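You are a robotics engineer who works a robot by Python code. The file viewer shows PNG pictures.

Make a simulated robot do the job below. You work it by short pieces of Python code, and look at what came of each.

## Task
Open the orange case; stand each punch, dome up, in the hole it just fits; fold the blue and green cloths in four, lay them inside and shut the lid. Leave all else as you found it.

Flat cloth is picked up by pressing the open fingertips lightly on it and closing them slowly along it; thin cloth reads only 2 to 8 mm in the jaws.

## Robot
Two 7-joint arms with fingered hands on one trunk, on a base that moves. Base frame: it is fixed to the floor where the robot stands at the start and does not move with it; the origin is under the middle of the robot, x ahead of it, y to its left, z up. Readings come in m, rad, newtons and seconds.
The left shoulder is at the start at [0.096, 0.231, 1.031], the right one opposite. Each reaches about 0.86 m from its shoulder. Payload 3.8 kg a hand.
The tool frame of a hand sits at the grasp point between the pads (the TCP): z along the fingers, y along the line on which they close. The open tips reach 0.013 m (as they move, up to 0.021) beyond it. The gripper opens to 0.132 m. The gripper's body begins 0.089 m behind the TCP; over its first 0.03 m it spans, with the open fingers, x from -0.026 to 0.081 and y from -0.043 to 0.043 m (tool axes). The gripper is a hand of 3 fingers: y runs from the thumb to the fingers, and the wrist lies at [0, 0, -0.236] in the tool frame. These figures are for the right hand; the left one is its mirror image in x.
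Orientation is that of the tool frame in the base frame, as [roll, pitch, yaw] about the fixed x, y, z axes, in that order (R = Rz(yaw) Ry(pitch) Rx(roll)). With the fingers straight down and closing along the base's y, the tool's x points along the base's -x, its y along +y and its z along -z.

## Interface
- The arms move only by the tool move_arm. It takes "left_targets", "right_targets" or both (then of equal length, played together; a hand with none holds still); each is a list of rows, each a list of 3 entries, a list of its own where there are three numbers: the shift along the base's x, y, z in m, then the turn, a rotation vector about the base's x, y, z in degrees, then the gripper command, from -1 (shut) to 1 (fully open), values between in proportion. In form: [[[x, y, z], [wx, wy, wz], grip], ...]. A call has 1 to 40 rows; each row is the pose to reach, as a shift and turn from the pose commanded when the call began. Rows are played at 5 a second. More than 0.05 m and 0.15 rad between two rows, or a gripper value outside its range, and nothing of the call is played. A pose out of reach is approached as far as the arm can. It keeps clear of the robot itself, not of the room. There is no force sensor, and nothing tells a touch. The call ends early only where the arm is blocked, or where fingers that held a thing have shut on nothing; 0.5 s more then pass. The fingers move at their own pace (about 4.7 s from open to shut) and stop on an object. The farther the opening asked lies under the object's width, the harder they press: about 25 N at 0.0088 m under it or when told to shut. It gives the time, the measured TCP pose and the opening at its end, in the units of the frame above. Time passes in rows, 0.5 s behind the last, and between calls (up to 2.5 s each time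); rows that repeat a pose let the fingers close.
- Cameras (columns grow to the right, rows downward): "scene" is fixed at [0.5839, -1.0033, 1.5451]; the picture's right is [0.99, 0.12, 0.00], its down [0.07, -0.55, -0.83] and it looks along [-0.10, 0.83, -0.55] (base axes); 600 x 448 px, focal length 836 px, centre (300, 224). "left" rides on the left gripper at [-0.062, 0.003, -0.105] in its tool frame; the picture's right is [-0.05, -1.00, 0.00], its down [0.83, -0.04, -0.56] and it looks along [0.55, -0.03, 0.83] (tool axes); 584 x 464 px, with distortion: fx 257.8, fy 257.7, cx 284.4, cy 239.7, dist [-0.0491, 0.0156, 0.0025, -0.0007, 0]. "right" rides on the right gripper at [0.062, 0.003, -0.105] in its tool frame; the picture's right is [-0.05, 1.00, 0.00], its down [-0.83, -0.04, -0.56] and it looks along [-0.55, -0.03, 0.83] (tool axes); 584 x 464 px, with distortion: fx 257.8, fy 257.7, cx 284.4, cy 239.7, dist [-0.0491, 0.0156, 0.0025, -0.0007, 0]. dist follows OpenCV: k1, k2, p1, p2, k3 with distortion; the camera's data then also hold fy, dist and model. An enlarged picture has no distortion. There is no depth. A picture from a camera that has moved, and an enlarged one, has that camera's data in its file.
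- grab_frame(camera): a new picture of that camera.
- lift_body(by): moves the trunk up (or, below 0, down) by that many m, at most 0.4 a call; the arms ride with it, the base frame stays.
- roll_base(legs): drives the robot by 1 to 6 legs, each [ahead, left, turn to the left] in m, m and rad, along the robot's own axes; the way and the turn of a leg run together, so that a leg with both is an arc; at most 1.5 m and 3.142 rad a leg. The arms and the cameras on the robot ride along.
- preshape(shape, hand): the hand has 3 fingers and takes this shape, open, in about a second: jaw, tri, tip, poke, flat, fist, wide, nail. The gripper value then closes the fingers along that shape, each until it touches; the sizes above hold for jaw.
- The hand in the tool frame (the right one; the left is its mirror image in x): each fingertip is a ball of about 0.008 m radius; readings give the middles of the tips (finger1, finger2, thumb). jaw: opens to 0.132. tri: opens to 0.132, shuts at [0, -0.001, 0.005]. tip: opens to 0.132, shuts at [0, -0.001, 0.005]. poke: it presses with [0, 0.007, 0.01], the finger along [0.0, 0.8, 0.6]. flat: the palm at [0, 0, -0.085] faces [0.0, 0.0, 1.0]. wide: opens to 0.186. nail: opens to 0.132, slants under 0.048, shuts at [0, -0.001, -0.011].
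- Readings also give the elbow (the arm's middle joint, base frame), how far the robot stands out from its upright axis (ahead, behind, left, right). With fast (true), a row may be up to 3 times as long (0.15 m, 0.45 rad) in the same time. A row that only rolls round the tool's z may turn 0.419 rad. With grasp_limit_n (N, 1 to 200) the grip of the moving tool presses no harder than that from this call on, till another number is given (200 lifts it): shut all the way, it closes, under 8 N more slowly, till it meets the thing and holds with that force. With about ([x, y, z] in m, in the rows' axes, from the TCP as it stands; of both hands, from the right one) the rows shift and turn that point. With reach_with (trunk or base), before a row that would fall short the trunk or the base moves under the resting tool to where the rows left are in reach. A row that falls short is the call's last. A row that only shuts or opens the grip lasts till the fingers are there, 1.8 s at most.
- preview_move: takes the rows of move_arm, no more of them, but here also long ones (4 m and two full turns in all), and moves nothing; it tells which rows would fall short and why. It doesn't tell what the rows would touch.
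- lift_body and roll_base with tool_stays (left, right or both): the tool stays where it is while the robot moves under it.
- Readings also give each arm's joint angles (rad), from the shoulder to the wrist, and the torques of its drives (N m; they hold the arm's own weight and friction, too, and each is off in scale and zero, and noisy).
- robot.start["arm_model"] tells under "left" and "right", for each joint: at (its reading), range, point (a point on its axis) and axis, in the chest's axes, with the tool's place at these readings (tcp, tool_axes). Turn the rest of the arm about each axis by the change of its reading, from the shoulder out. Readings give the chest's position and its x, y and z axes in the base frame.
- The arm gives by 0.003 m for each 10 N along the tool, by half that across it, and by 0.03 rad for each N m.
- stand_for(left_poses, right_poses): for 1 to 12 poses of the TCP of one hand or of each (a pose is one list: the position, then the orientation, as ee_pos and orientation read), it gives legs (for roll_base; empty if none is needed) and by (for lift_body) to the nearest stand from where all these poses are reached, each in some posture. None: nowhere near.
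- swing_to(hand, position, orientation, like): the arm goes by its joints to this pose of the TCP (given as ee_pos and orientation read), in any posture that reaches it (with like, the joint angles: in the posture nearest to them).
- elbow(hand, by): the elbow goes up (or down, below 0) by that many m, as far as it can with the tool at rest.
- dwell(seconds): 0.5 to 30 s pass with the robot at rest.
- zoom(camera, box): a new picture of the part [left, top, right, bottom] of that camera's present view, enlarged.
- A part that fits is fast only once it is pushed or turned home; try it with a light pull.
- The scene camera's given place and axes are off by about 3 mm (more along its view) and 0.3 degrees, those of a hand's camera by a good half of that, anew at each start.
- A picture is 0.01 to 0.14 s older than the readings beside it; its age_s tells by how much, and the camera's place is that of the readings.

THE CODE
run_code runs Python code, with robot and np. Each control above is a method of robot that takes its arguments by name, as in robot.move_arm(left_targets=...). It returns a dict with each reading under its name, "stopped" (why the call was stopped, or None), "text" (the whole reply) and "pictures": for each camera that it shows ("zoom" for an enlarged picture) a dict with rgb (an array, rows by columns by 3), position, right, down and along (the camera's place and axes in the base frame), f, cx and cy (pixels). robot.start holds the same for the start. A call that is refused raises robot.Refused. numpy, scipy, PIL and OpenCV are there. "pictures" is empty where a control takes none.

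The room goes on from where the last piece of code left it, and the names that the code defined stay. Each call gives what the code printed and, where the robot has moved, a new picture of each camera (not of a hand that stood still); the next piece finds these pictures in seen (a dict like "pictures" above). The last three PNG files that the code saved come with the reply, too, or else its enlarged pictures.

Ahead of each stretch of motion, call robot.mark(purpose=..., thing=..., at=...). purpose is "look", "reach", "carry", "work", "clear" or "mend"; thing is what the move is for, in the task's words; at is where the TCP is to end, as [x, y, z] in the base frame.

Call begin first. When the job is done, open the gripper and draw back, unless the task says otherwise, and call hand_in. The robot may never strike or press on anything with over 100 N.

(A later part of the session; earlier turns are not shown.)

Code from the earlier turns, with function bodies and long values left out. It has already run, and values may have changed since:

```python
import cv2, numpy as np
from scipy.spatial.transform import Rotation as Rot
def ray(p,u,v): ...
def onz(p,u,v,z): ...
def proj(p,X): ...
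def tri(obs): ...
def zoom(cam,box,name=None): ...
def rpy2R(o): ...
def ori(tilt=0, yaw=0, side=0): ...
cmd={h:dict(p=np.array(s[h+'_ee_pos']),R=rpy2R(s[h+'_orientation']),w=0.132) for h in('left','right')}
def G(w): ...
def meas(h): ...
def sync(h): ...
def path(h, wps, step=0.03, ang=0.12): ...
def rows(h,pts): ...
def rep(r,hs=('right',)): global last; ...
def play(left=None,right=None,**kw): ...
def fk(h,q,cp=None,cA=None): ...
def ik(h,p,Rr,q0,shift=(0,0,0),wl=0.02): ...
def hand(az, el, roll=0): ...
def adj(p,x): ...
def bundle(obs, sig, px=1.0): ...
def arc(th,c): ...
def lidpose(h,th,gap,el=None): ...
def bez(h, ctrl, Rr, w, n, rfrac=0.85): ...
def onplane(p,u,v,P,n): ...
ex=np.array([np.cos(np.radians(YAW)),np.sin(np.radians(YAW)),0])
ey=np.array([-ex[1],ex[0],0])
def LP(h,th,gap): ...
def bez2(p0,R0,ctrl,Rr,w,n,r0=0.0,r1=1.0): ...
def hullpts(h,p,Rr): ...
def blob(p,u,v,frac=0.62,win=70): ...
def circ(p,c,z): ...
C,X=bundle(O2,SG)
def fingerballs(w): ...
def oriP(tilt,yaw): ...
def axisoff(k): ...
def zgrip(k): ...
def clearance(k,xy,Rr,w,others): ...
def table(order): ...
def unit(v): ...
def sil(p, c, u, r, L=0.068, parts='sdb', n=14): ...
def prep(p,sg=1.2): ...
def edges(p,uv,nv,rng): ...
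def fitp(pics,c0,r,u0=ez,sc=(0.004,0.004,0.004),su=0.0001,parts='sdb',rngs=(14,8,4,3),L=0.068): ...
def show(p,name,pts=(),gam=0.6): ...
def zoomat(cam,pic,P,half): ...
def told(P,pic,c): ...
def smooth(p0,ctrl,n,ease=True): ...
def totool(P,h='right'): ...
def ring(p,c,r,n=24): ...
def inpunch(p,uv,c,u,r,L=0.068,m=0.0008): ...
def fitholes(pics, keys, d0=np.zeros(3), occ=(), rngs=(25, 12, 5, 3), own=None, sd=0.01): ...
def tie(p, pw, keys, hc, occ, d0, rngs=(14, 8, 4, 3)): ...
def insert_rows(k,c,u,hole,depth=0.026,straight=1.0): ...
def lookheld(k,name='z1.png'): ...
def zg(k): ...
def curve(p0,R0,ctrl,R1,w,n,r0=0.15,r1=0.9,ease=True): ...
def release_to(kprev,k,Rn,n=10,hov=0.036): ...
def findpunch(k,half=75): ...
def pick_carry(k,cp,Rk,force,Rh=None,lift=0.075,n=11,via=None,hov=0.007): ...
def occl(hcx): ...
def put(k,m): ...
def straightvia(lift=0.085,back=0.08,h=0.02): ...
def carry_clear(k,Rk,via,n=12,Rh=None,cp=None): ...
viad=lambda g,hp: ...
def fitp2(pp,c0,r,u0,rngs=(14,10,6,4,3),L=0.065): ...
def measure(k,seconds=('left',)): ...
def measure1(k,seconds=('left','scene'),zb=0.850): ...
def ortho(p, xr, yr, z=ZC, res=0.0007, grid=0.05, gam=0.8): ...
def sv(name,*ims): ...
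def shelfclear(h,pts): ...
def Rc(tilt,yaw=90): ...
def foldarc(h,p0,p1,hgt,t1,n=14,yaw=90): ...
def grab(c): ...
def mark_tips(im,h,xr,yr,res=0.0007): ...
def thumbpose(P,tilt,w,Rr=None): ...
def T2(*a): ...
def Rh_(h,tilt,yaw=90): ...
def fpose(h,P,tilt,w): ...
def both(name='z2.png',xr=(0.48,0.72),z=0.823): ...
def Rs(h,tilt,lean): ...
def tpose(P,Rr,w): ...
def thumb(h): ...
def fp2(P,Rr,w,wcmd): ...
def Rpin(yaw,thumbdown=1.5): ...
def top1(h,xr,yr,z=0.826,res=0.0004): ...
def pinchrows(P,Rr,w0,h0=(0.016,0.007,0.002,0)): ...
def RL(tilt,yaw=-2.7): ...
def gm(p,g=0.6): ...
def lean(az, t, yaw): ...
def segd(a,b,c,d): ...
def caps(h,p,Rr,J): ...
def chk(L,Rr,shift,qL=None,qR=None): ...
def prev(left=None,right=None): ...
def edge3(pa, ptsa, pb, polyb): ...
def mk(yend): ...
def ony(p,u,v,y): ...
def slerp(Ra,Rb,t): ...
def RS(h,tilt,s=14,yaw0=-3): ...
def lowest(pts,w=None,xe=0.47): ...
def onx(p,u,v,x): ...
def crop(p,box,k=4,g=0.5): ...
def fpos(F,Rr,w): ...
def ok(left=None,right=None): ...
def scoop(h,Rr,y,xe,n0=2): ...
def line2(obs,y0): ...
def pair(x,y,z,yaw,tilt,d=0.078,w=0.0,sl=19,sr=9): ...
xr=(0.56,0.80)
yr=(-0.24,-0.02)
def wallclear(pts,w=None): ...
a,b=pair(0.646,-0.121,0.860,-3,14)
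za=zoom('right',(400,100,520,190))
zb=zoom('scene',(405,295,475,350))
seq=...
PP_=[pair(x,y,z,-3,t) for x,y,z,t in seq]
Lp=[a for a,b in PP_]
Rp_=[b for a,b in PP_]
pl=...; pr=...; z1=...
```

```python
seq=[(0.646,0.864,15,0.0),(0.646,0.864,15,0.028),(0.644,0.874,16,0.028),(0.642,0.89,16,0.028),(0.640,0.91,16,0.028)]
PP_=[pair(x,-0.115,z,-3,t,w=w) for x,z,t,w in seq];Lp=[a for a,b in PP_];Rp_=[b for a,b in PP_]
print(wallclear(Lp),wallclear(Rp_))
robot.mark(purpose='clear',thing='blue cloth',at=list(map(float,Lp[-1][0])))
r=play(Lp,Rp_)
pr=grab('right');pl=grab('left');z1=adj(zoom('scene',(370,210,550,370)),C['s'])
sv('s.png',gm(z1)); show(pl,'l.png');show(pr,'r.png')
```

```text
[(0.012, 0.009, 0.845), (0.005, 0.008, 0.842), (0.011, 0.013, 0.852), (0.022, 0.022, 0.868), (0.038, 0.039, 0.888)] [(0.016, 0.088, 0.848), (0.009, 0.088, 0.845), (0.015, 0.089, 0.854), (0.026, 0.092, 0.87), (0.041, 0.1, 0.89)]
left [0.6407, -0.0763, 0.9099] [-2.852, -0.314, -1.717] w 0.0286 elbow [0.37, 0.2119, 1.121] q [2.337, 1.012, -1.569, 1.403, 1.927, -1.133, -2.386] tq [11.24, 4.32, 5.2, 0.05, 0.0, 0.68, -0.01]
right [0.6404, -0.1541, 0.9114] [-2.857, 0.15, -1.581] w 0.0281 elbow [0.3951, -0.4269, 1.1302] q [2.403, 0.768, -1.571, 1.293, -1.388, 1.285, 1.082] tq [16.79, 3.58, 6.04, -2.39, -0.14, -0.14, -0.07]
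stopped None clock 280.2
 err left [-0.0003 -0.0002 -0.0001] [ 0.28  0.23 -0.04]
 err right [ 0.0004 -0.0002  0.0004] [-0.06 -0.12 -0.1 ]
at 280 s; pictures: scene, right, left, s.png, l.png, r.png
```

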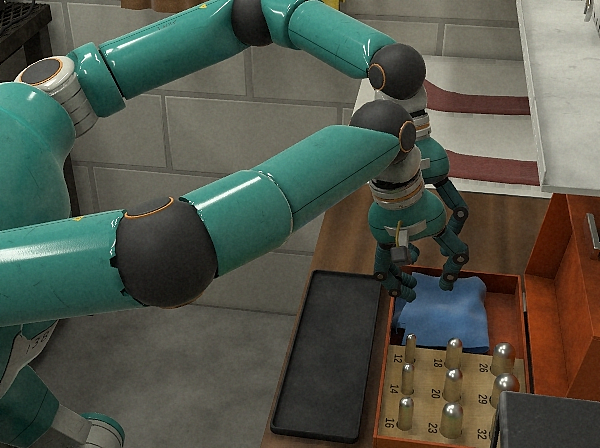

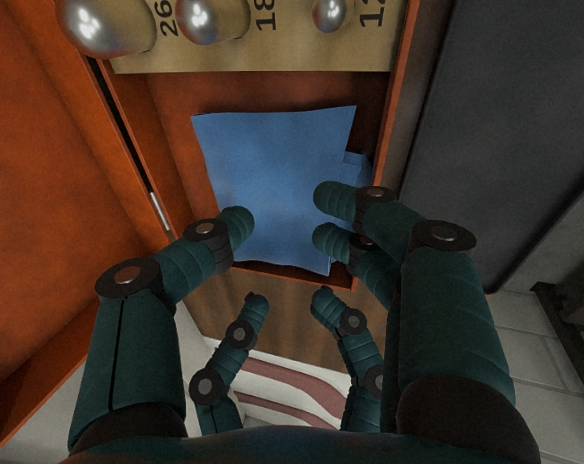

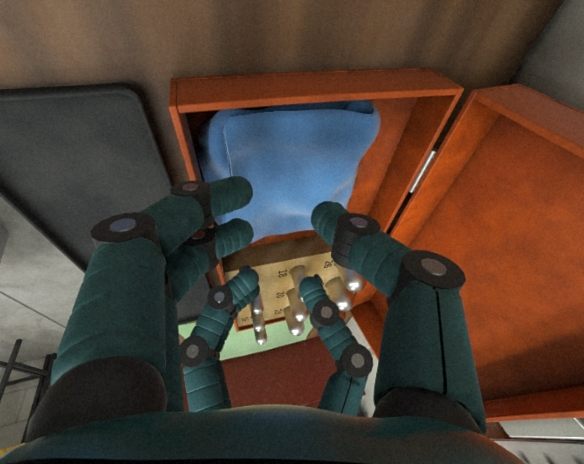

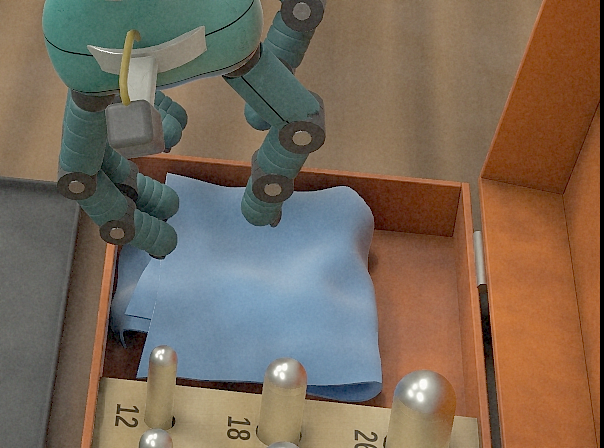

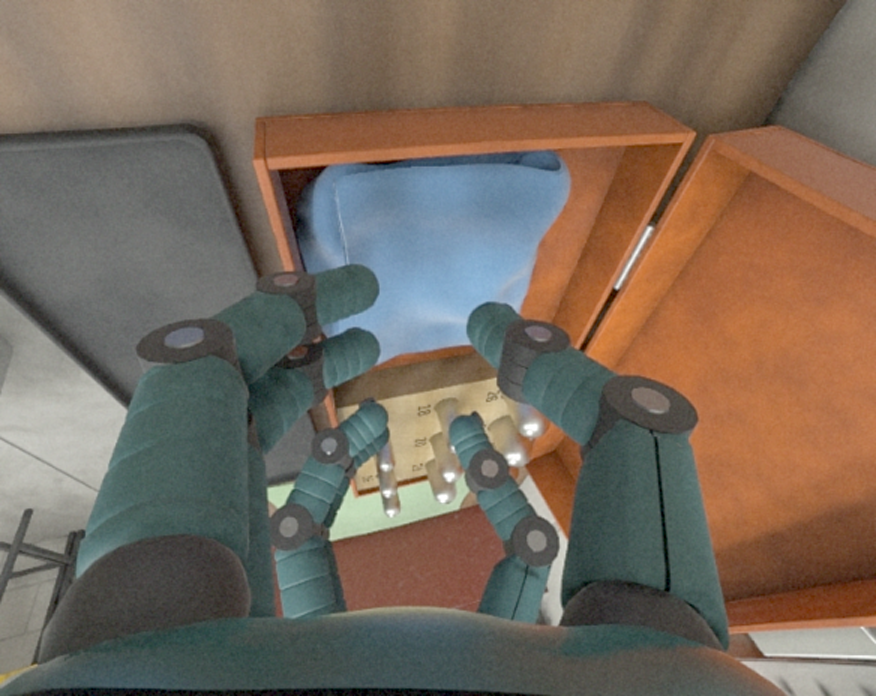

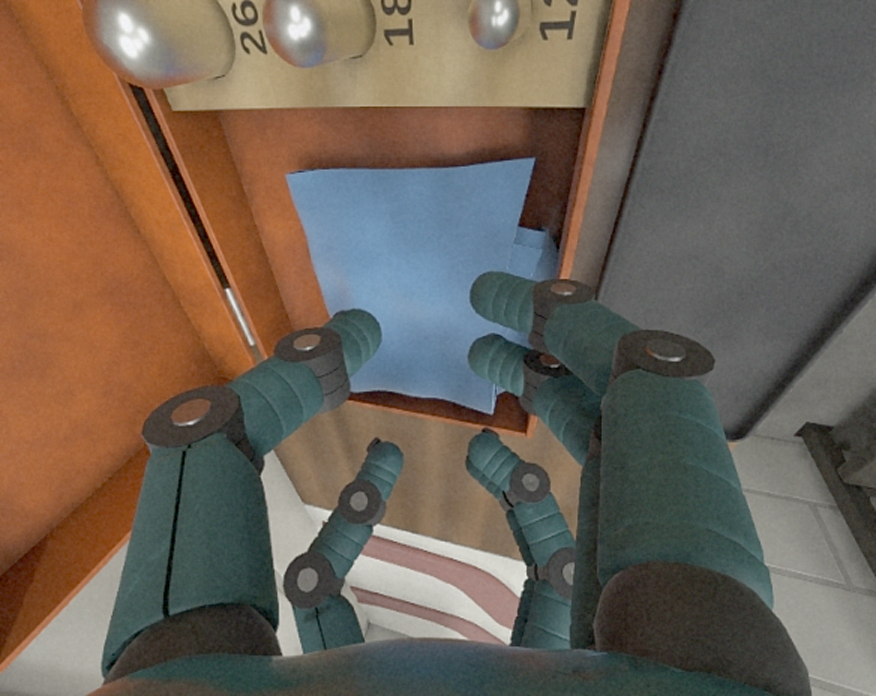

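```python
def Rg(tilt,yaw=176,thumb=1.5,side=0): 
    # tips leaned forward by tilt, toward +y by side
    return Rot.from_euler('y',-tilt,degrees=True)*Rot.from_euler('x',side,degrees=True)*Rpin(yaw,thumb)
print((Rg(0).apply([0,-0.03,0.004])).round(4),(Rg(0).apply([0,0.03,0.005])).round(4))
for sh in [(0.06,-0.29,0),(0.04,-0.32,0)]:
    print(sh)
    q=chk(([0.508,-0.50,0.833],Rg(0)),([0.704,-0.513,0.833],Rg(7)),sh,np.array([2.4,0.9,-1.5,1.9,1.7,-1.5,-0.3]),np.array([2.4,0.77,-1.5,1.3,-1.4,1.3,-0.5]))
    q=chk(([0.45,-0.405,0.96],Rg(0)),([0.646,-0.418,0.96],Rg(7)),sh,*q)
    q=chk(([0.445,-0.54,0.84],Rg(0,side=10)),([0.641,-0.55,0.84],Rg(7,side=10)),sh,*q)
ps=adj(grab('scene'),C['s']);show(ps,'s.png')
```

```text
[ 0.0021  0.0298 -0.0048] [-0.0021 -0.03   -0.0042]
(0.06, -0.29, 0)
L [ 2.29  0.61 -1.44  1.66  1.78 -1.46 -0.12] 0.0 0.0 el [ 0.47 -0.2   1.09] | R [ 2.26  0.75 -1.57  1.17 -1.42  1.43 -0.59] 0.0 0.0 el [ 0.47 -0.72  1.08] gap 0.033 shelf 0.232
L [ 2.44  0.95 -1.26  1.95  2.03 -1.64 -0.06] 0.0 0.0 el [ 0.43 -0.1   1.16] | R [ 2.5   0.59 -1.51  1.1  -1.28  1.63 -0.45] 0.0 0.0 el [ 0.45 -0.66  1.15] gap 0.05 shelf 0.211
L [ 2.4   0.38 -1.47  1.6   1.86 -1.58  0.05] 0.0 0.0 el [ 0.45 -0.28  1.11] | R [ 2.17  1.08 -1.45  1.62 -1.4   1.33 -0.49] 0.0 0.0 el [ 0.43 -0.82  1.08] gap 0.044 shelf 0.325
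(0.04, -0.32, 0)
L [ 2.27  0.69 -1.44  1.67  1.78 -1.46 -0.19] 0.0 0.0 el [ 0.44 -0.2   1.09] | R [ 2.26  0.6  -1.57  0.95 -1.41  1.45 -0.67] 0.0 0.0 el [ 0.45 -0.71  1.08] gap 0.025 shelf 0.232
L [ 2.43  1.03 -1.28  1.94  2.03 -1.65 -0.16] 0.0 0.0 el [ 0.4  -0.11  1.15] | R [ 2.51  0.44 -1.52  0.84 -1.29  1.65 -0.55] 0.0 0.0 el [ 0.43 -0.64  1.14] gap 0.041 shelf 0.211
L [ 2.38  0.48 -1.48  1.64  1.85 -1.57  0.  ] 0.0 0.0 el [ 0.44 -0.28  1.11] | R [ 2.19  0.96 -1.46  1.49 -1.4   1.33 -0.5 ] 0.0 0.0 el [ 0.43 -0.82  1.08] gap 0.042 shelf 0.325
at 280 s; pictures: s.png
```

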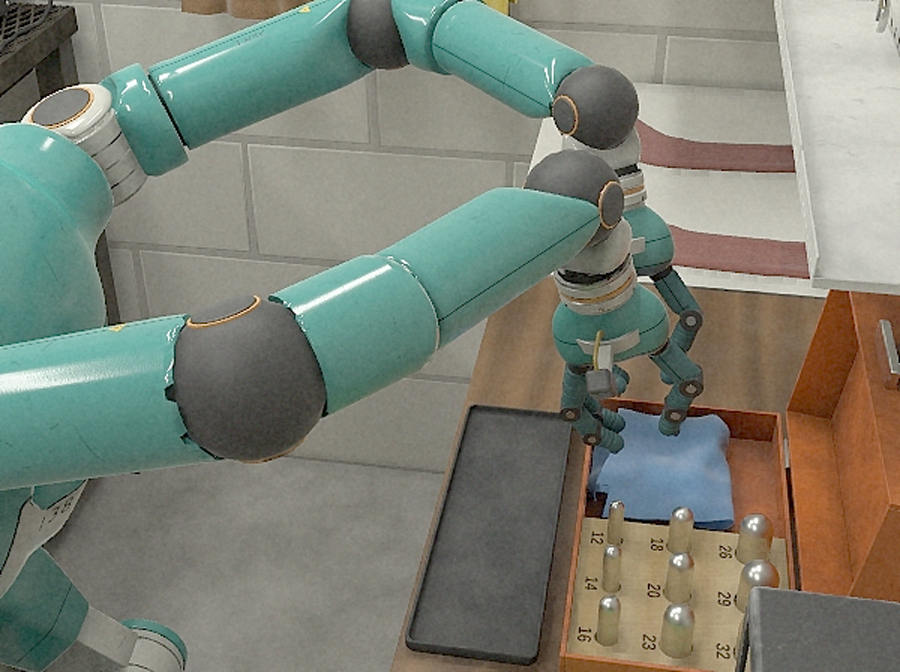

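```python
n=13
RLg=Rg(0);RRg=Rg(7)
PL=np.array([0.448,-0.21,0.935]);PR=np.array([0.644,-0.223,0.935])
Lp=curve(cmd['left']['p'],cmd['left']['R'],[[0.61,-0.05,0.96],[0.46,-0.08,0.95],PL],RLg,0.042,n,0.0,1.0,ease=False)
Rp_=curve(cmd['right']['p'],cmd['right']['R'],[[0.645,-0.17,0.95],[0.645,-0.21,0.945],PR],RRg,0.042,n,0.0,1.0,ease=False)
qq=(None,None)
for a,b in list(zip(Lp,Rp_))[0::2]: qq=chk(a,b,(0,0,0),*qq)
print(shelfclear('left',Lp),shelfclear('right',Rp_),max(float(np.linalg.norm(b[0]-a[0])) for a,b in zip(Lp,Lp[1:])))
g_=ok(Lp,Rp_)
```

```text
L [ 2.22  1.02 -1.33  1.44  1.77 -1.29 -2.19] 0.0 0.0 el [0.37 0.22 1.1 ] | R [ 2.35  0.76 -1.46  1.26 -1.43  1.37  0.94] 0.0 0.0 el [ 0.4  -0.43  1.12] gap 0.034 shelf 0.12
L [ 2.23  1.03 -1.27  1.54  1.72 -1.4  -1.84] 0.0 0.0 el [0.37 0.22 1.1 ] | R [ 2.35  0.75 -1.42  1.19 -1.41  1.45  0.64] 0.0 0.0 el [ 0.4  -0.43  1.12] gap 0.042 shelf 0.139
L [ 2.28  1.04 -1.27  1.64  1.73 -1.48 -1.48] 0.0 0.0 el [0.37 0.22 1.11] | R [ 2.36  0.75 -1.42  1.13 -1.38  1.5   0.36] 0.0 0.0 el [ 0.4  -0.42  1.12] gap 0.051 shelf 0.159
L [ 2.33  1.01 -1.3   1.72  1.77 -1.54 -1.12] 0.0 0.0 el [0.37 0.21 1.13] | R [ 2.38  0.75 -1.45  1.09 -1.35  1.54  0.08] 0.0 0.0 el [ 0.4  -0.42  1.13] gap 0.06 shelf 0.182
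L [ 2.39  0.93 -1.32  1.75  1.83 -1.57 -0.76] 0.0 0.0 el [0.37 0.18 1.14] | R [ 2.39  0.74 -1.48  1.06 -1.33  1.57 -0.19] 0.0 0.0 el [ 0.4  -0.42  1.13] gap 0.066 shelf 0.203
L [ 2.42  0.81 -1.34  1.71  1.89 -1.6  -0.44] 0.0 0.0 el [0.38 0.14 1.14] | R [ 2.4   0.74 -1.51  1.04 -1.33  1.59 -0.44] 0.0 0.0 el [ 0.4  -0.42  1.13] gap 0.066 shelf 0.216
L [ 2.44  0.63 -1.35  1.56  1.93 -1.61 -0.17] 0.0 0.0 el [0.39 0.09 1.14] | R [ 2.41  0.74 -1.54  1.04 -1.33  1.6  -0.67] 0.0 0.0 el [ 0.4  -0.42  1.13] gap 0.027 shelf 0.218
0.12 0.067 0.028896529286117658
every row is in reach
at 280 s; pictures: scene
```

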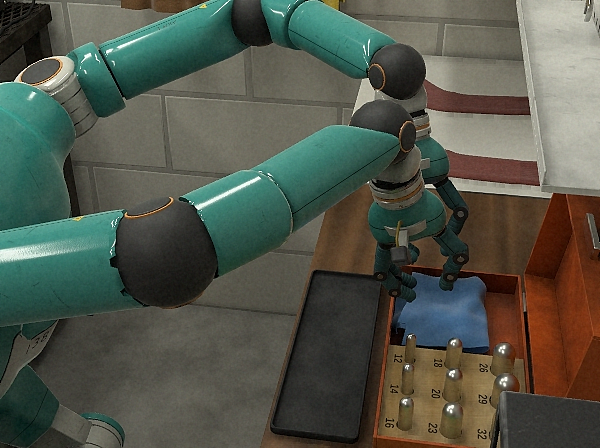

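```python
robot.mark(purpose='reach',thing='green cloth',at=[0.508,-0.50,0.935])
r=play(Lp,Rp_)
if r['stopped'] is None:
    r=robot.roll_base(legs=[[0.059,-0.29,0]]);rep(r,('left','right'));print(r['robot x, y, heading'],r['chest position'])
    sync('left');sync('right')
pr=grab('right');pl=grab('left')
xr=(0.42,0.80);yr=(-0.70,-0.33)
sv('z1.png',mark_tips(ortho(pr,xr,yr,z=0.823,res=0.0007,grid=0.02),'right',xr,yr,0.0007),mark_tips(ortho(pl,xr,yr,z=0.822,res=0.0007,grid=0.02),'left',xr,yr,0.0007))
show(pl,'l.png');show(pr,'r.png')
```

```text
left [0.4474, -0.2097, 0.9346] [3.116, 0.002, -0.071] w 0.0421 elbow [0.3599, 0.0799, 1.203] q [2.681, 0.646, -1.689, 1.56, 2.173, -1.384, -0.291] tq [9.96, 5.2, 4.19, -1.24, -0.05, 0.29, 0.0]
right [0.6445, -0.2225, 0.9349] [3.126, -0.122, -0.071] w 0.0418 elbow [0.3969, -0.4159, 1.129] q [2.4, 0.735, -1.511, 1.038, -1.353, 1.613, -0.674] tq [17.52, 4.69, 5.32, -1.89, -0.15, 0.05, -0.08]
stopped None clock 283.4
 err left [-0.0006  0.0003 -0.0004] [ 0.04  0.11 -0.07]
 err right [ 0.0005  0.0005 -0.0001] [ 0.11 -0.02 -0.02]
left [0.5073, -0.502, 0.9346] [3.117, 0.002, -0.073] w 0.0421 elbow [0.4199, -0.2112, 1.203] q [2.681, 0.646, -1.689, 1.559, 2.173, -1.386, -0.293] tq [10.14, 5.11, 4.63, -1.51, 0.07, 0.14, -0.03]
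right [0.7042, -0.515, 0.9353] [3.127, -0.122, -0.071] w 0.0418 elbow [0.4571, -0.708, 1.129] q [2.4, 0.737, -1.511, 1.04, -1.351, 1.614, -0.672] tq [17.67, 3.91, 5.41, -1.87, -0.07, -0.02, -0.05]
stopped None clock 286.4
[0.0503, -0.4406, 0.012] [0.1037, -0.4413, 1.0141]
at 286 s; pictures: scene, right, left, z1.png, l.png, r.png
```

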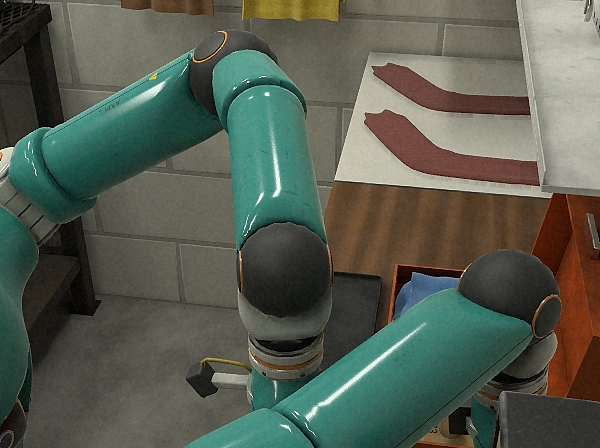

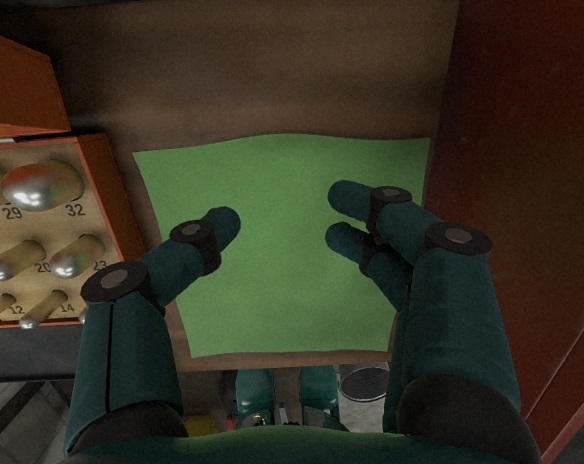

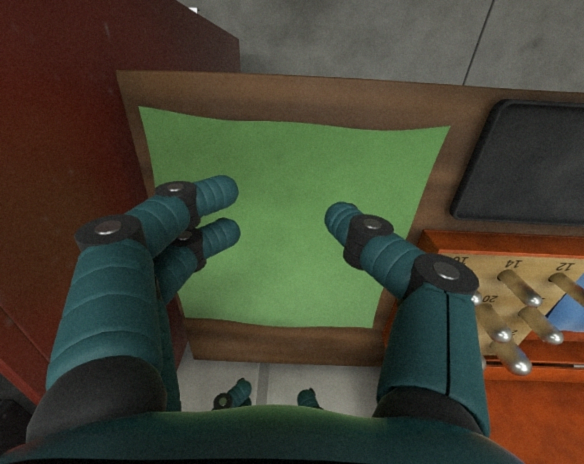

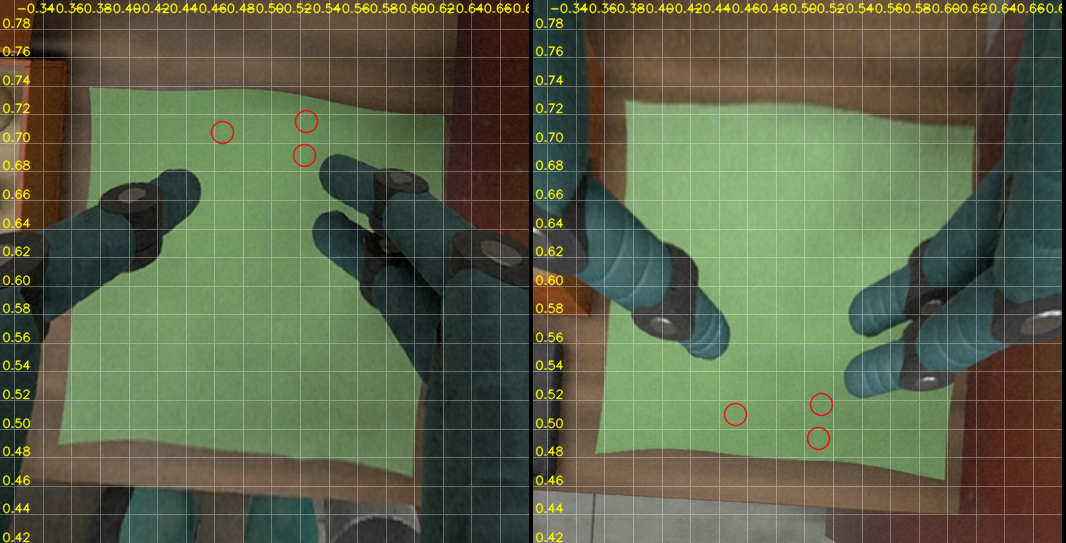

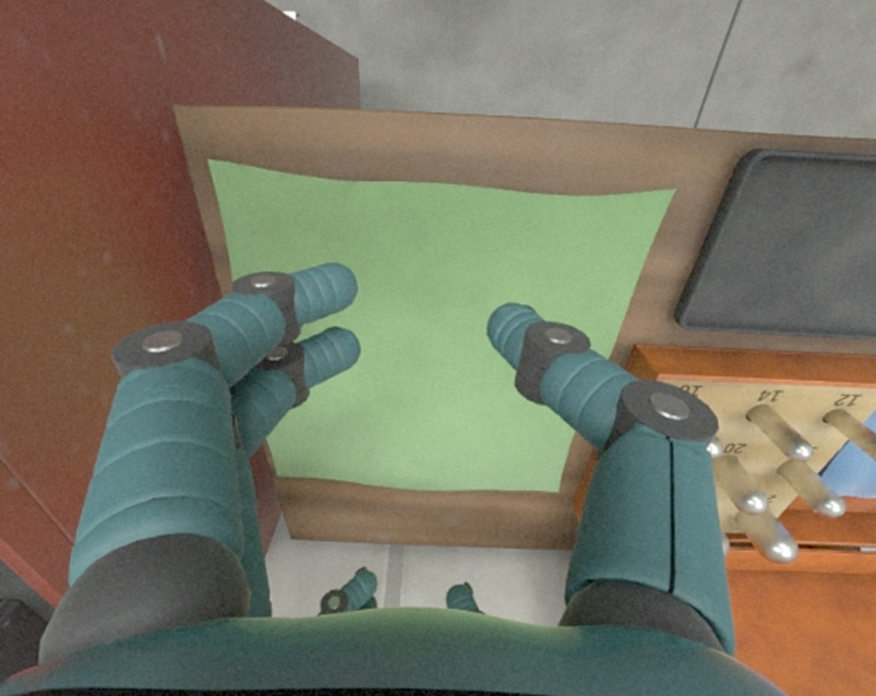

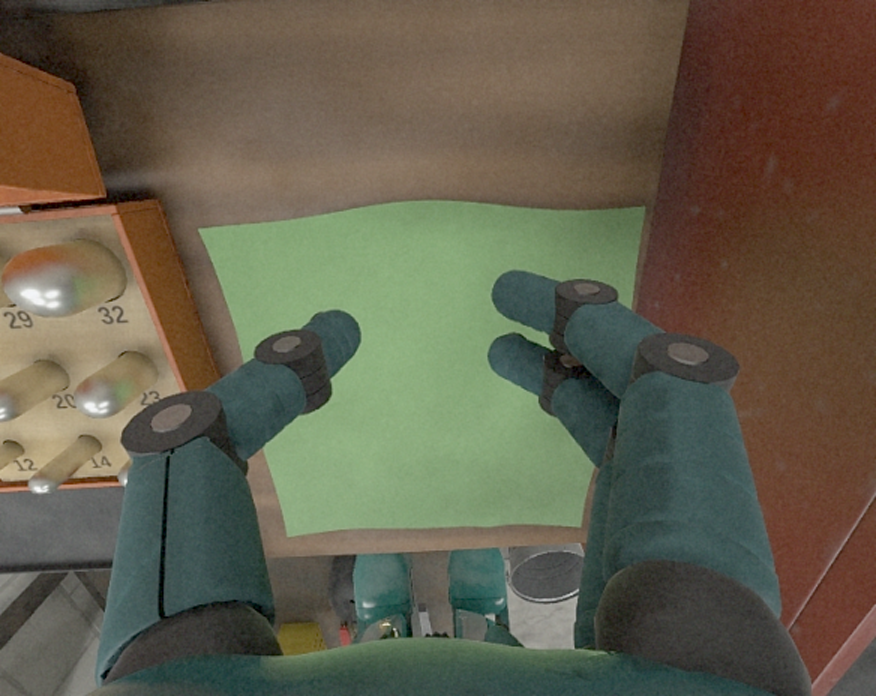

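```python
FL=onz(pr,199/1.5,229/1.5,0.823);FR=onz(pr,644/1.5,207/1.5,0.823);NL=onz(pl,676/1.5,189/1.5,0.822);NR=onz(pl,208/1.5,160/1.5,0.822)
print(FL,FR,NL,NR,T2((pr,199,229),(pl,558,492)),T2((pr,644,207),(pl,277,476)),T2((pr,288,536),(pl,676,189)))
yl=(NL[1]+NR[1])/2-0.002;yr_=(FL[1]+FR[1])/2+0.002;print(yl,yr_)
PLp=np.array([0.508,yl,0.832]);PRp=np.array([0.705,yr_,0.8345])
Lp=[(PLp+[0,0,d],RLg,0.042) for d in(0.065,0.035,0.016,0.007,0.002,0)];Rp_=[(PRp+[0,0,d],RRg,0.042) for d in(0.065,0.035,0.016,0.007,0.002,0)]
if ok(Lp,Rp_):
    robot.mark(purpose='reach',thing='green cloth',at=list(map(float,PLp)))
    r=play(Lp,Rp_);print(r['left_fingertips'],r['right_fingertips'])
    zr=zoom('right',(170,130,410,300));zl=zoom('left',(170,130,410,300));sv('z1.png',gm(zr),gm(zl))
```

```text
[ 0.7392 -0.3928  0.823 ] [ 0.7194 -0.6401  0.823 ] [ 0.4827 -0.3731  0.822 ] [ 0.4648 -0.6177  0.822 ] (array([ 0.7387, -0.3902,  0.8157]), [0.0014, 0.0014]) (array([ 0.7184, -0.6435,  0.816 ]), [0.0003, 0.0003]) (array([ 0.4838, -0.3686,  0.8166]), [0.0013, 0.0013])
-0.4974243365077844 -0.5144635915520596
every row is in reach
left [0.5078, -0.4959, 0.8355] [3.119, -0.001, -0.072] w 0.0429 elbow [0.4431, -0.2131, 1.161] q [2.545, 0.613, -1.775, 1.665, 2.023, -1.201, -0.213] tq [9.07, 3.42, 3.48, -0.49, 0.18, 0.45, -0.01]
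right [0.7049, -0.513, 0.8378] [3.122, -0.126, -0.072] w 0.0424 elbow [0.4669, -0.7201, 1.0839] q [2.253, 0.742, -1.548, 1.155, -1.429, 1.45, -0.597] tq [14.85, 2.68, 4.4, -1.03, 0.24, -0.01, 0.01]
stopped None clock 287.9
 err left [-0.0002  0.0015  0.0035] [ 0.2  -0.07 -0.13]
 err right [-0.0001  0.0015  0.0033] [-0.13 -0.23 -0.11]
[[-0.0123, 0.029, 0.0048], [0.0116, 0.0291, 0.0049], [0.0, -0.0307, 0.0047]] [[0.0125, 0.0287, 0.0049], [-0.0115, 0.0291, 0.005], [0.0001, -0.0297, 0.0037]]
at 288 s; pictures: scene, right, left, z1.png
```

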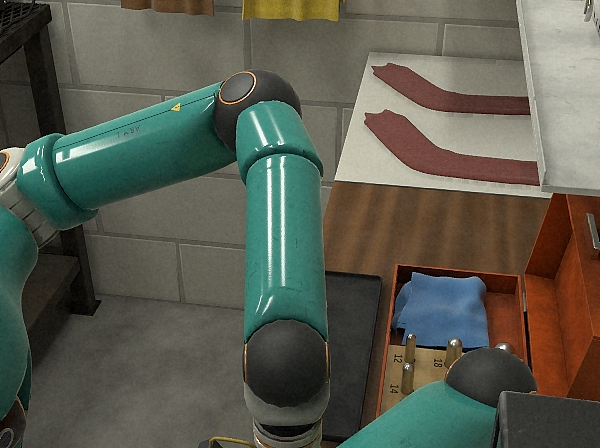

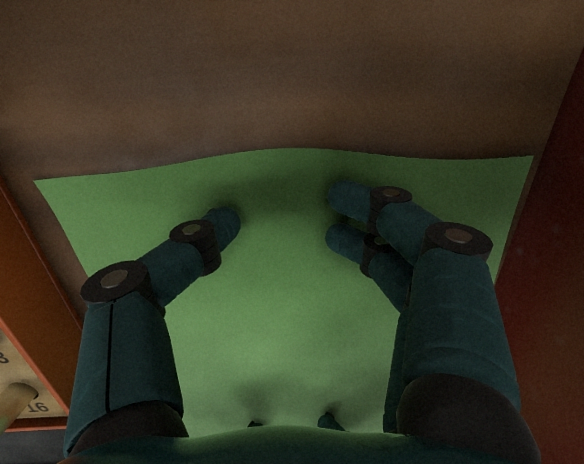

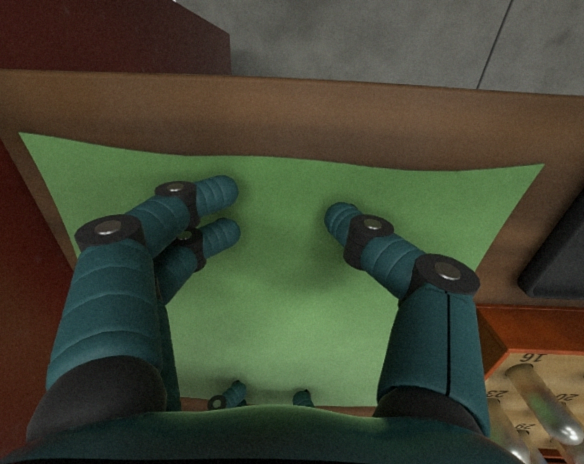

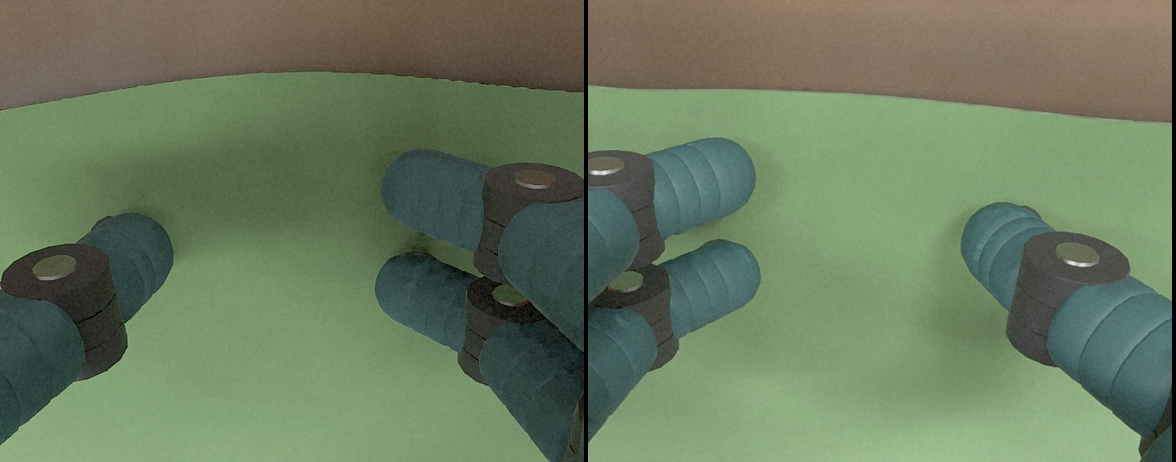

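```python
RRg=Rg(6.5,thumb=2.4)
Lp=pinchrows(PLp,RLg,0.042,h0=());Rp_=pinchrows(PRp,RRg,0.042,h0=())
robot.mark(purpose='work',thing='green cloth',at=list(map(float,PLp)))
r=play(Lp,Rp_,grasp_limit_n=18);print(r['left_fingertips'],r['right_fingertips'])
pr=grab('right');pl=grab('left')
zr=zoom('right',(170,110,410,300));zl=zoom('left',(170,110,410,300));sv('z1.png',gm(zr),gm(zl))
```

```text
left [0.5077, -0.4964, 0.8334] [3.114, 0.0, -0.071] w 0.0073 elbow [0.4429, -0.2122, 1.1591] q [2.539, 0.614, -1.775, 1.669, 2.019, -1.192, -0.213] tq [9.4, 4.39, 3.6, -0.12, 0.23, 0.14, -0.05]
right [0.7039, -0.5131, 0.8376] [3.107, -0.115, -0.07] w 0.0 elbow [0.468, -0.7149, 1.084] q [2.255, 0.728, -1.553, 1.136, -1.428, 1.468, -0.606] tq [14.32, 2.7, 4.08, -1.34, 0.26, -0.3, -0.05]
stopped None clock 291.4
 err left [-0.0003  0.001   0.0029] [-0.08  0.01 -0.07]
 err right [-0.0011  0.0014  0.0046] [-0.04 -0.1   0.01]
[[-0.0116, 0.0079, 0.0031], [0.0125, 0.0075, 0.0047], [-0.0009, -0.0061, 0.0003]] [[0.0122, 0.0064, 0.005], [-0.0119, 0.005, 0.0048], [-0.0003, -0.0076, 0.004]]
at 292 s; pictures: scene, right, left, z1.png
```

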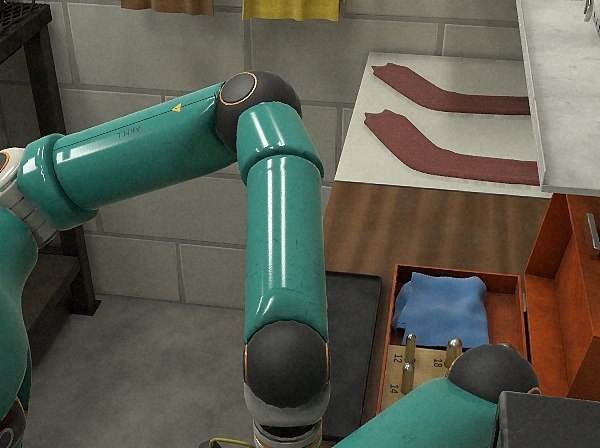

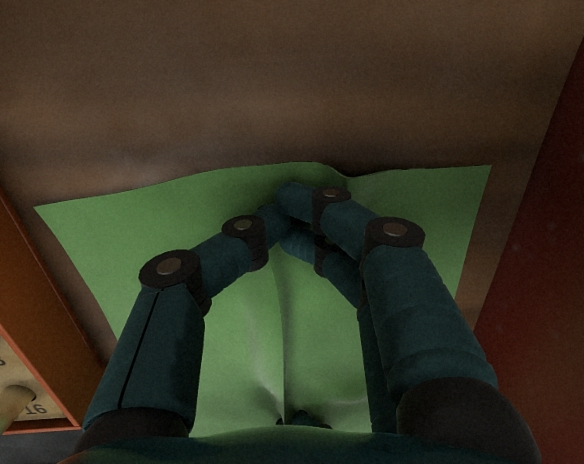

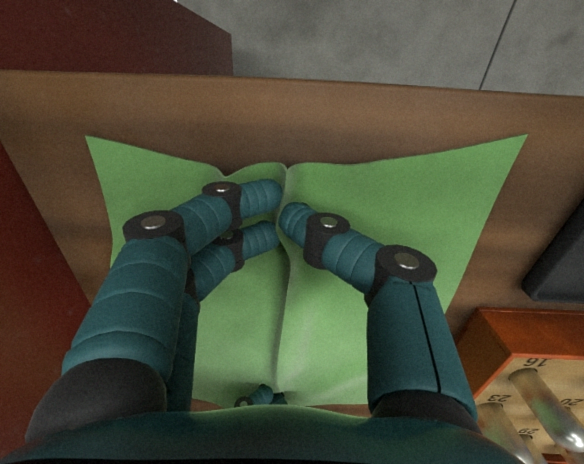

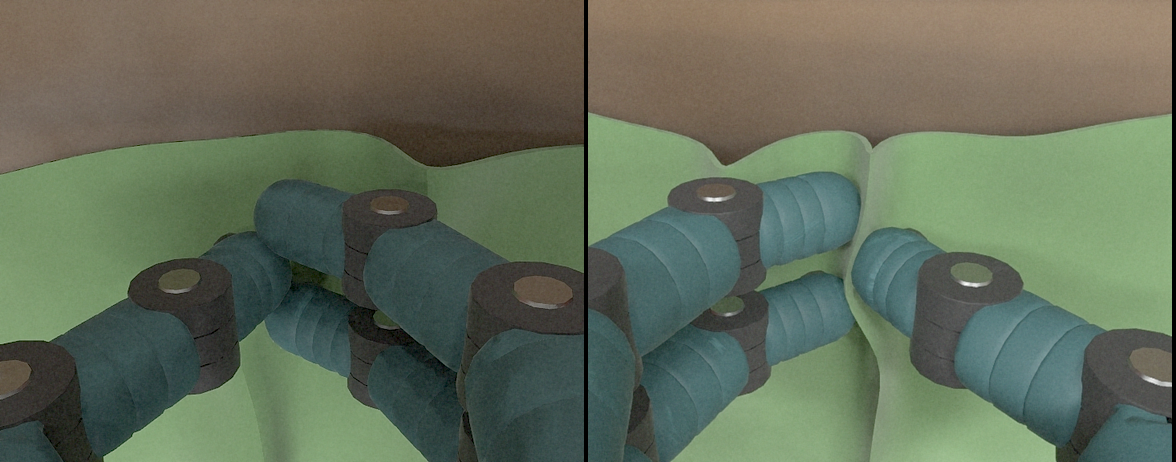

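```python
xr=(0.44,0.78);yr=(-0.67,-0.35)
sv('z1.png',mark_tips(ortho(pr,xr,yr,z=0.823,res=0.0006,grid=0.02),'right',xr,yr,0.0006),mark_tips(ortho(pl,xr,yr,z=0.822,res=0.0006,grid=0.02),'left',xr,yr,0.0006))
za=zoom('right',(190,230,390,440));zb=zoom('left',(200,250,370,420));sv('z2.png',gm(za,0.5),gm(zb,0.6))
print(onz(pr,35,207,0.823),onz(pr,490,165,0.823),onz(pl,527,135,0.822),onz(pl,85,136,0.822))
```

```text
[ 0.7266 -0.3879  0.823 ] [ 0.7167 -0.6207  0.823 ] [ 0.4687 -0.3916  0.822 ] [ 0.4668 -0.5848  0.822 ]
at 292 s; pictures: z1.png, z2.png
```

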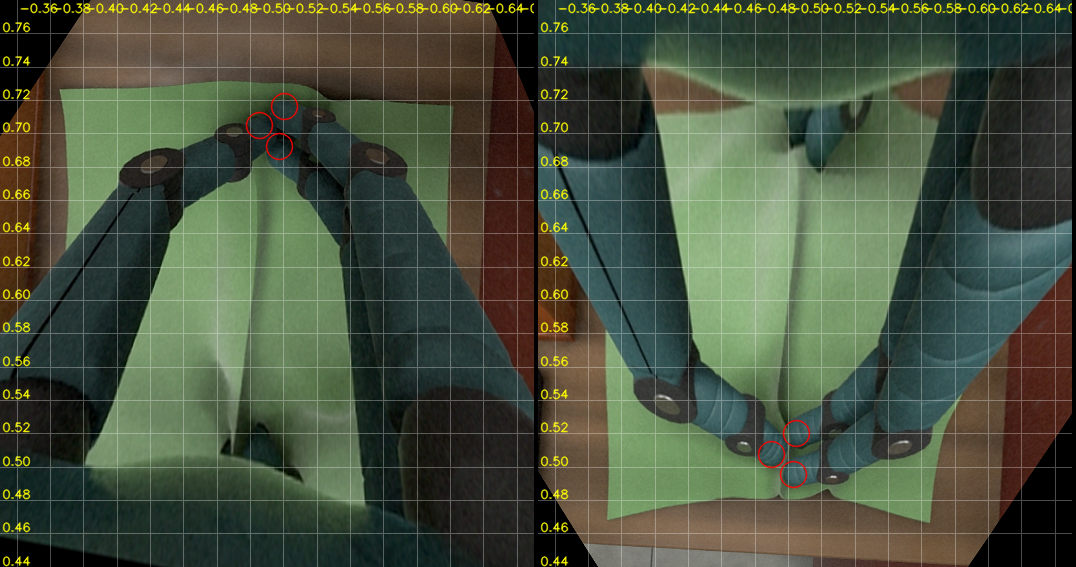

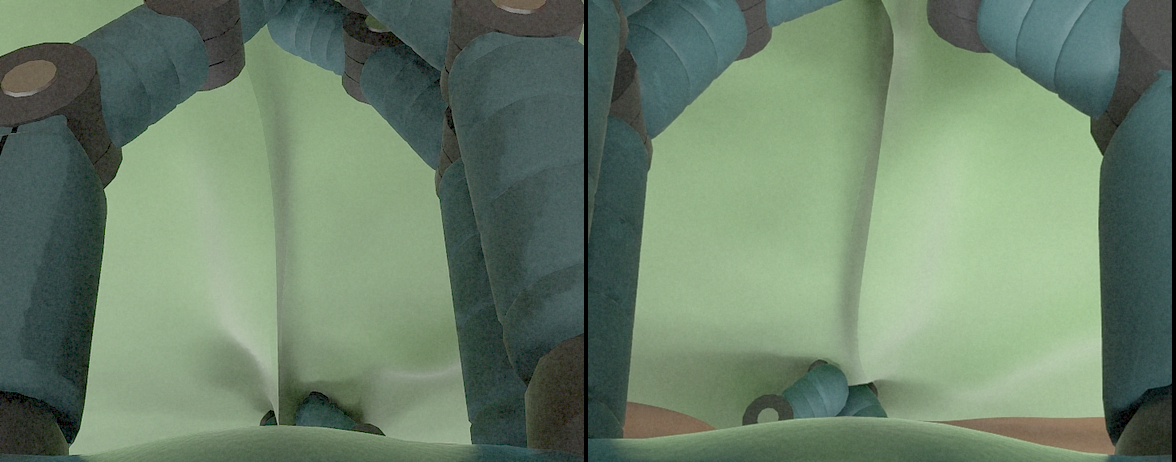

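```python
P_=np.array([0.698,-0.507,0.851])
Rp_=[(np.array([0.703,-0.512,0.846]),RRg,0.0),(P_,RRg,0.04),(P_,RRg,0.04)]
robot.mark(purpose='mend',thing='green cloth',at=list(map(float,P_)))
r=play(None,Rp_);print(r['right_fingertips'])
pr=grab('right');pl=grab('left')
sv('z1.png',mark_tips(ortho(pr,xr,yr,z=0.826,res=0.0006,grid=0.02),'right',xr,yr,0.0006))
za=zoom('right',(170,110,410,330));zb=zoom('left',(220,330,350,420));sv('z2.png',gm(za,0.5),gm(zb,0.6))
```

```text
right [0.6975, -0.5054, 0.851] [3.107, -0.115, -0.07] w 0.0392 elbow [0.466, -0.7129, 1.0909] q [2.279, 0.728, -1.543, 1.155, -1.419, 1.491, -0.581] tq [18.3, 4.78, 5.8, -1.55, -0.1, 0.06, -0.01]
stopped None clock 292.8
 err right [-0.0005  0.0016  0.    ] [-0.04 -0.1   0.01]
[[0.012, 0.0271, 0.006], [-0.0121, 0.0259, 0.0052], [-0.0004, -0.028, 0.0042]]
at 293 s; pictures: scene, right, z1.png, z2.png
```

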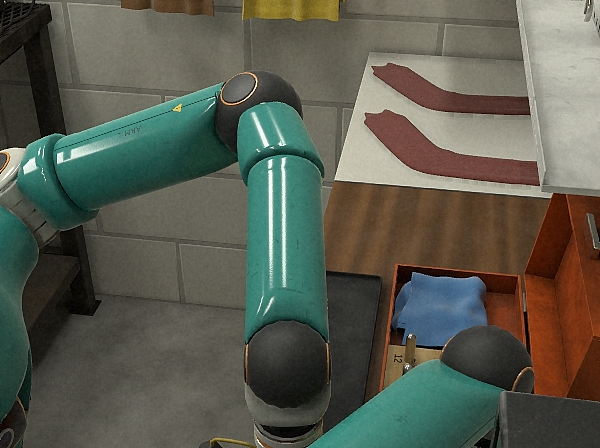

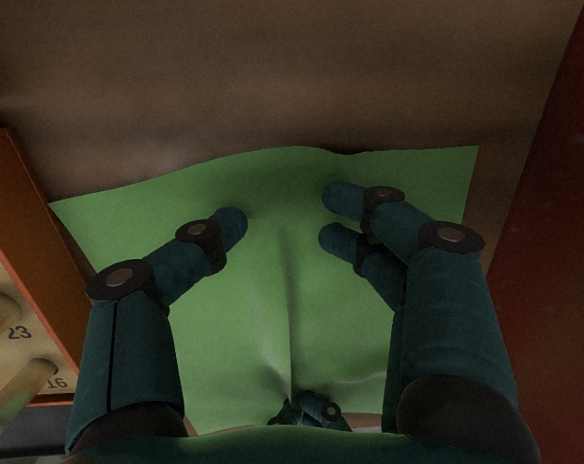

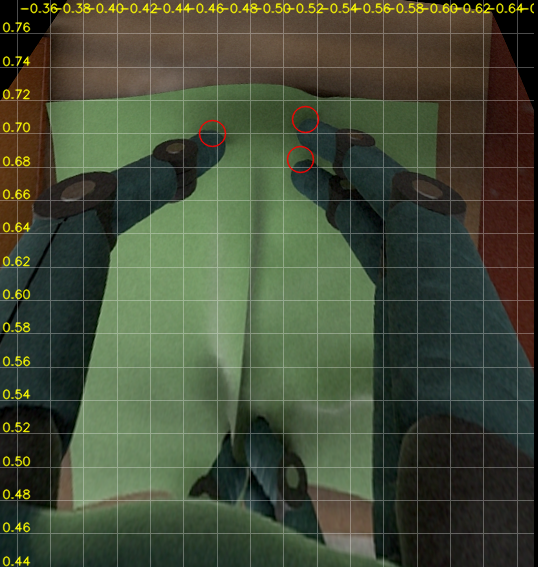

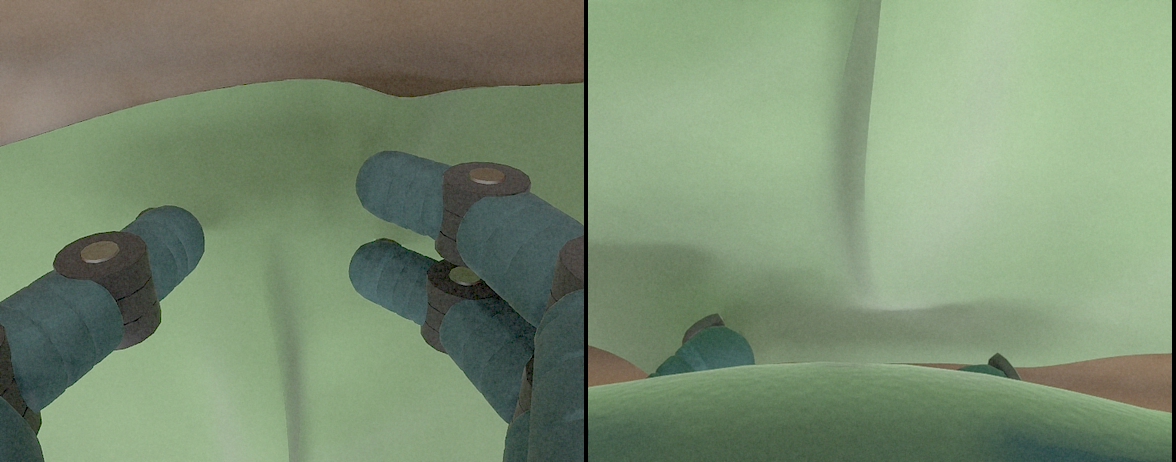

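```python
RRg=Rg(2,thumb=2.2);PRp=np.array([0.682,-0.5035,0.8335])
Rp_=[(PRp+[0.004,0,0.014],slerp(cmd['right']['R'],RRg,0.7),0.038)]+pinchrows(PRp,RRg,0.038,h0=(0.007,0.002,0))
print(chk((cmd['left']['p'],RLg),(PRp,RRg),(0,0,0))[1])
if ok(None,Rp_):
    robot.mark(purpose='mend',thing='green cloth',at=list(map(float,PRp)))
    r=play(None,Rp_,grasp_limit_n=18);print(r['right_fingertips'],r['left_grip_width'])
    pr=grab('right');pl=grab('left')
    za=zoom('right',(170,110,410,330));zb=zoom('left',(220,330,350,420));sv('z2.png',gm(za,0.5),gm(zb,0.6))
    print(onz(pr,35,207,0.823))
```

```text
L [ 2.35  0.62 -1.53  1.67  1.83 -1.38 -0.13] 0.0 0.0 el [ 0.46 -0.2   1.11] | R [ 2.26  0.71 -1.56  1.14 -1.36  1.5  -0.59] 0.0 0.0 el [ 0.47 -0.71  1.08] gap 0.026 shelf 0.231
[ 2.2618  0.7147 -1.5639  1.1432 -1.355   1.5046 -0.5939]
every row is in reach
right [0.6812, -0.5016, 0.8345] [3.103, -0.035, -0.07] w 0.0078 elbow [0.469, -0.7089, 1.081] q [2.25, 0.709, -1.536, 1.14, -1.375, 1.524, -0.59] tq [15.94, 3.52, 4.73, -1.62, 0.01, 0.03, -0.03]
stopped None clock 296.5
 err right [-0.0008  0.0019  0.0025] [-0.15  0.   -0.01]
[[0.0133, 0.0062, 0.0033], [-0.0122, 0.0068, 0.0027], [-0.0001, -0.006, 0.0013]] 0.0062
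[ 0.704  -0.3813  0.823 ]
at 296 s; pictures: scene, right, z2.png
```

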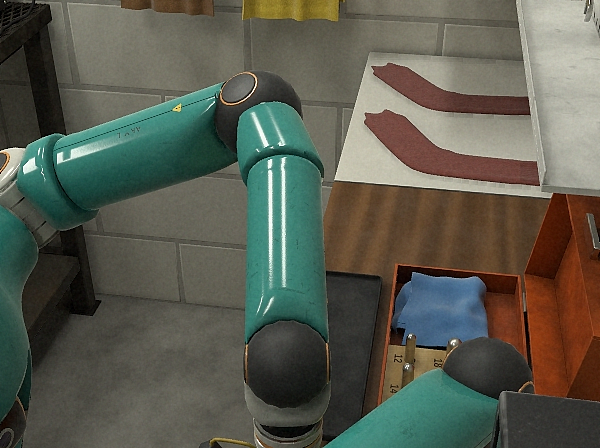

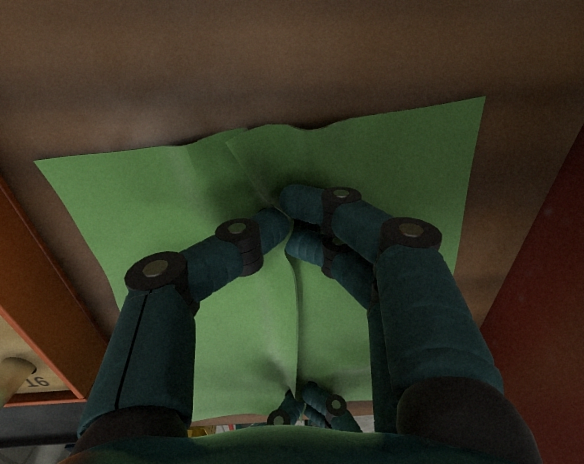

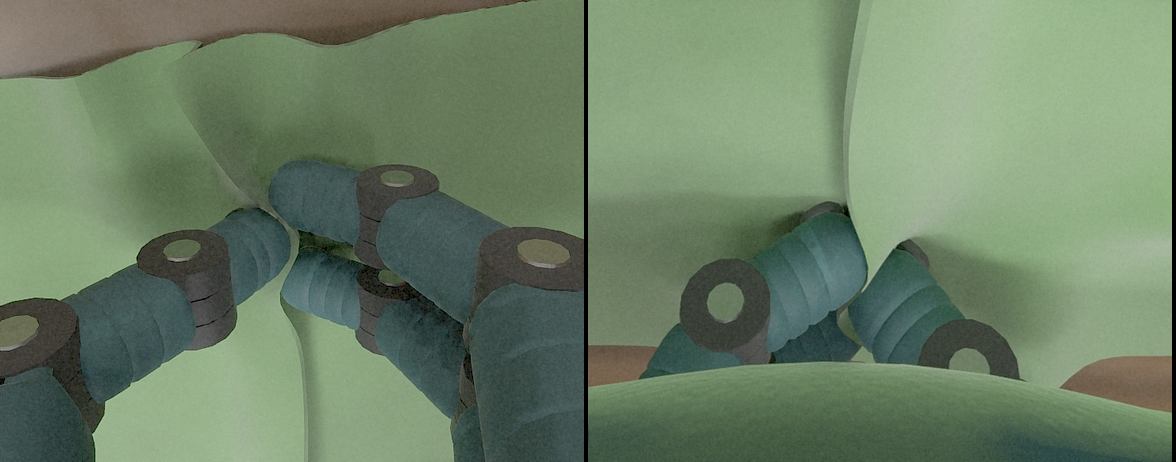

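```python
n=10
PL=np.array([0.444,-0.408,0.957]);dR_=np.array([0.175,-0.007,0.001])
Lp=curve(cmd['left']['p'],RLg,[[0.507,-0.495,0.90],[0.495,-0.455,0.965],PL],Rg(0,thumb=0),0.0,n,0,1,ease=False)
Rp_=[(p+dR_,slerp(RRg,Rg(4,thumb=0),(i+1)/n),0.0) for i,(p,_,_) in enumerate(Lp)]
qq=(None,None)
for a,b in list(zip(Lp,Rp_))[1::4]: qq=chk(a,b,(0,0,0),*qq)
if ok(Lp,Rp_):
    robot.mark(purpose='work',thing='green cloth',at=list(map(float,PL)))
    r=play(Lp,Rp_)
    pr=grab('right');pl=grab('left');show(pl,'l.png');show(pr,'r.png')
```

```text
L [ 2.41  0.65 -1.49  1.66  1.9  -1.45 -0.15] 0.0 0.0 el [ 0.45 -0.19  1.13] | R [ 2.32  0.72 -1.55  1.12 -1.32  1.55 -0.6 ] 0.0 0.0 el [ 0.46 -0.71  1.1 ] gap 0.026 shelf 0.221
L [ 2.44  0.76 -1.36  1.73  1.96 -1.6  -0.13] 0.0 0.0 el [ 0.44 -0.16  1.15] | R [ 2.44  0.68 -1.54  1.09 -1.25  1.63 -0.56] 0.0 0.0 el [ 0.45 -0.69  1.14] gap 0.03 shelf 0.204
L [ 2.46  0.93 -1.28  1.96  2.04 -1.64 -0.04] 0.0 0.0 el [ 0.43 -0.11  1.16] | R [ 2.5   0.63 -1.51  1.2  -1.22  1.62 -0.39] 0.0 0.0 el [ 0.45 -0.67  1.16] gap 0.043 shelf 0.22
every row is in reach
left [0.4445, -0.4076, 0.9569] [3.138, 0.0, -0.073] w 0.0054 elbow [0.3999, -0.1109, 1.2051] q [2.663, 0.96, -1.543, 1.963, 2.142, -1.473, -0.138] tq [8.99, 2.53, 4.76, -1.26, 0.56, 0.05, -0.04]
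right [0.6185, -0.4138, 0.9578] [-3.138, -0.072, -0.07] w 0.0024 elbow [0.4508, -0.668, 1.15] q [2.482, 0.63, -1.459, 1.201, -1.253, 1.651, -0.379] tq [16.51, 5.23, 5.51, -2.74, -0.34, -0.06, -0.03]
stopped None clock 299.7
 err left [ 0.0005  0.0004 -0.0001] [-0.21  0.01 -0.18]
 err right [-0.0005  0.0012 -0.0002] [-0.08 -0.13 -0.01]
at 300 s; pictures: scene, right, left, l.png, r.png
```

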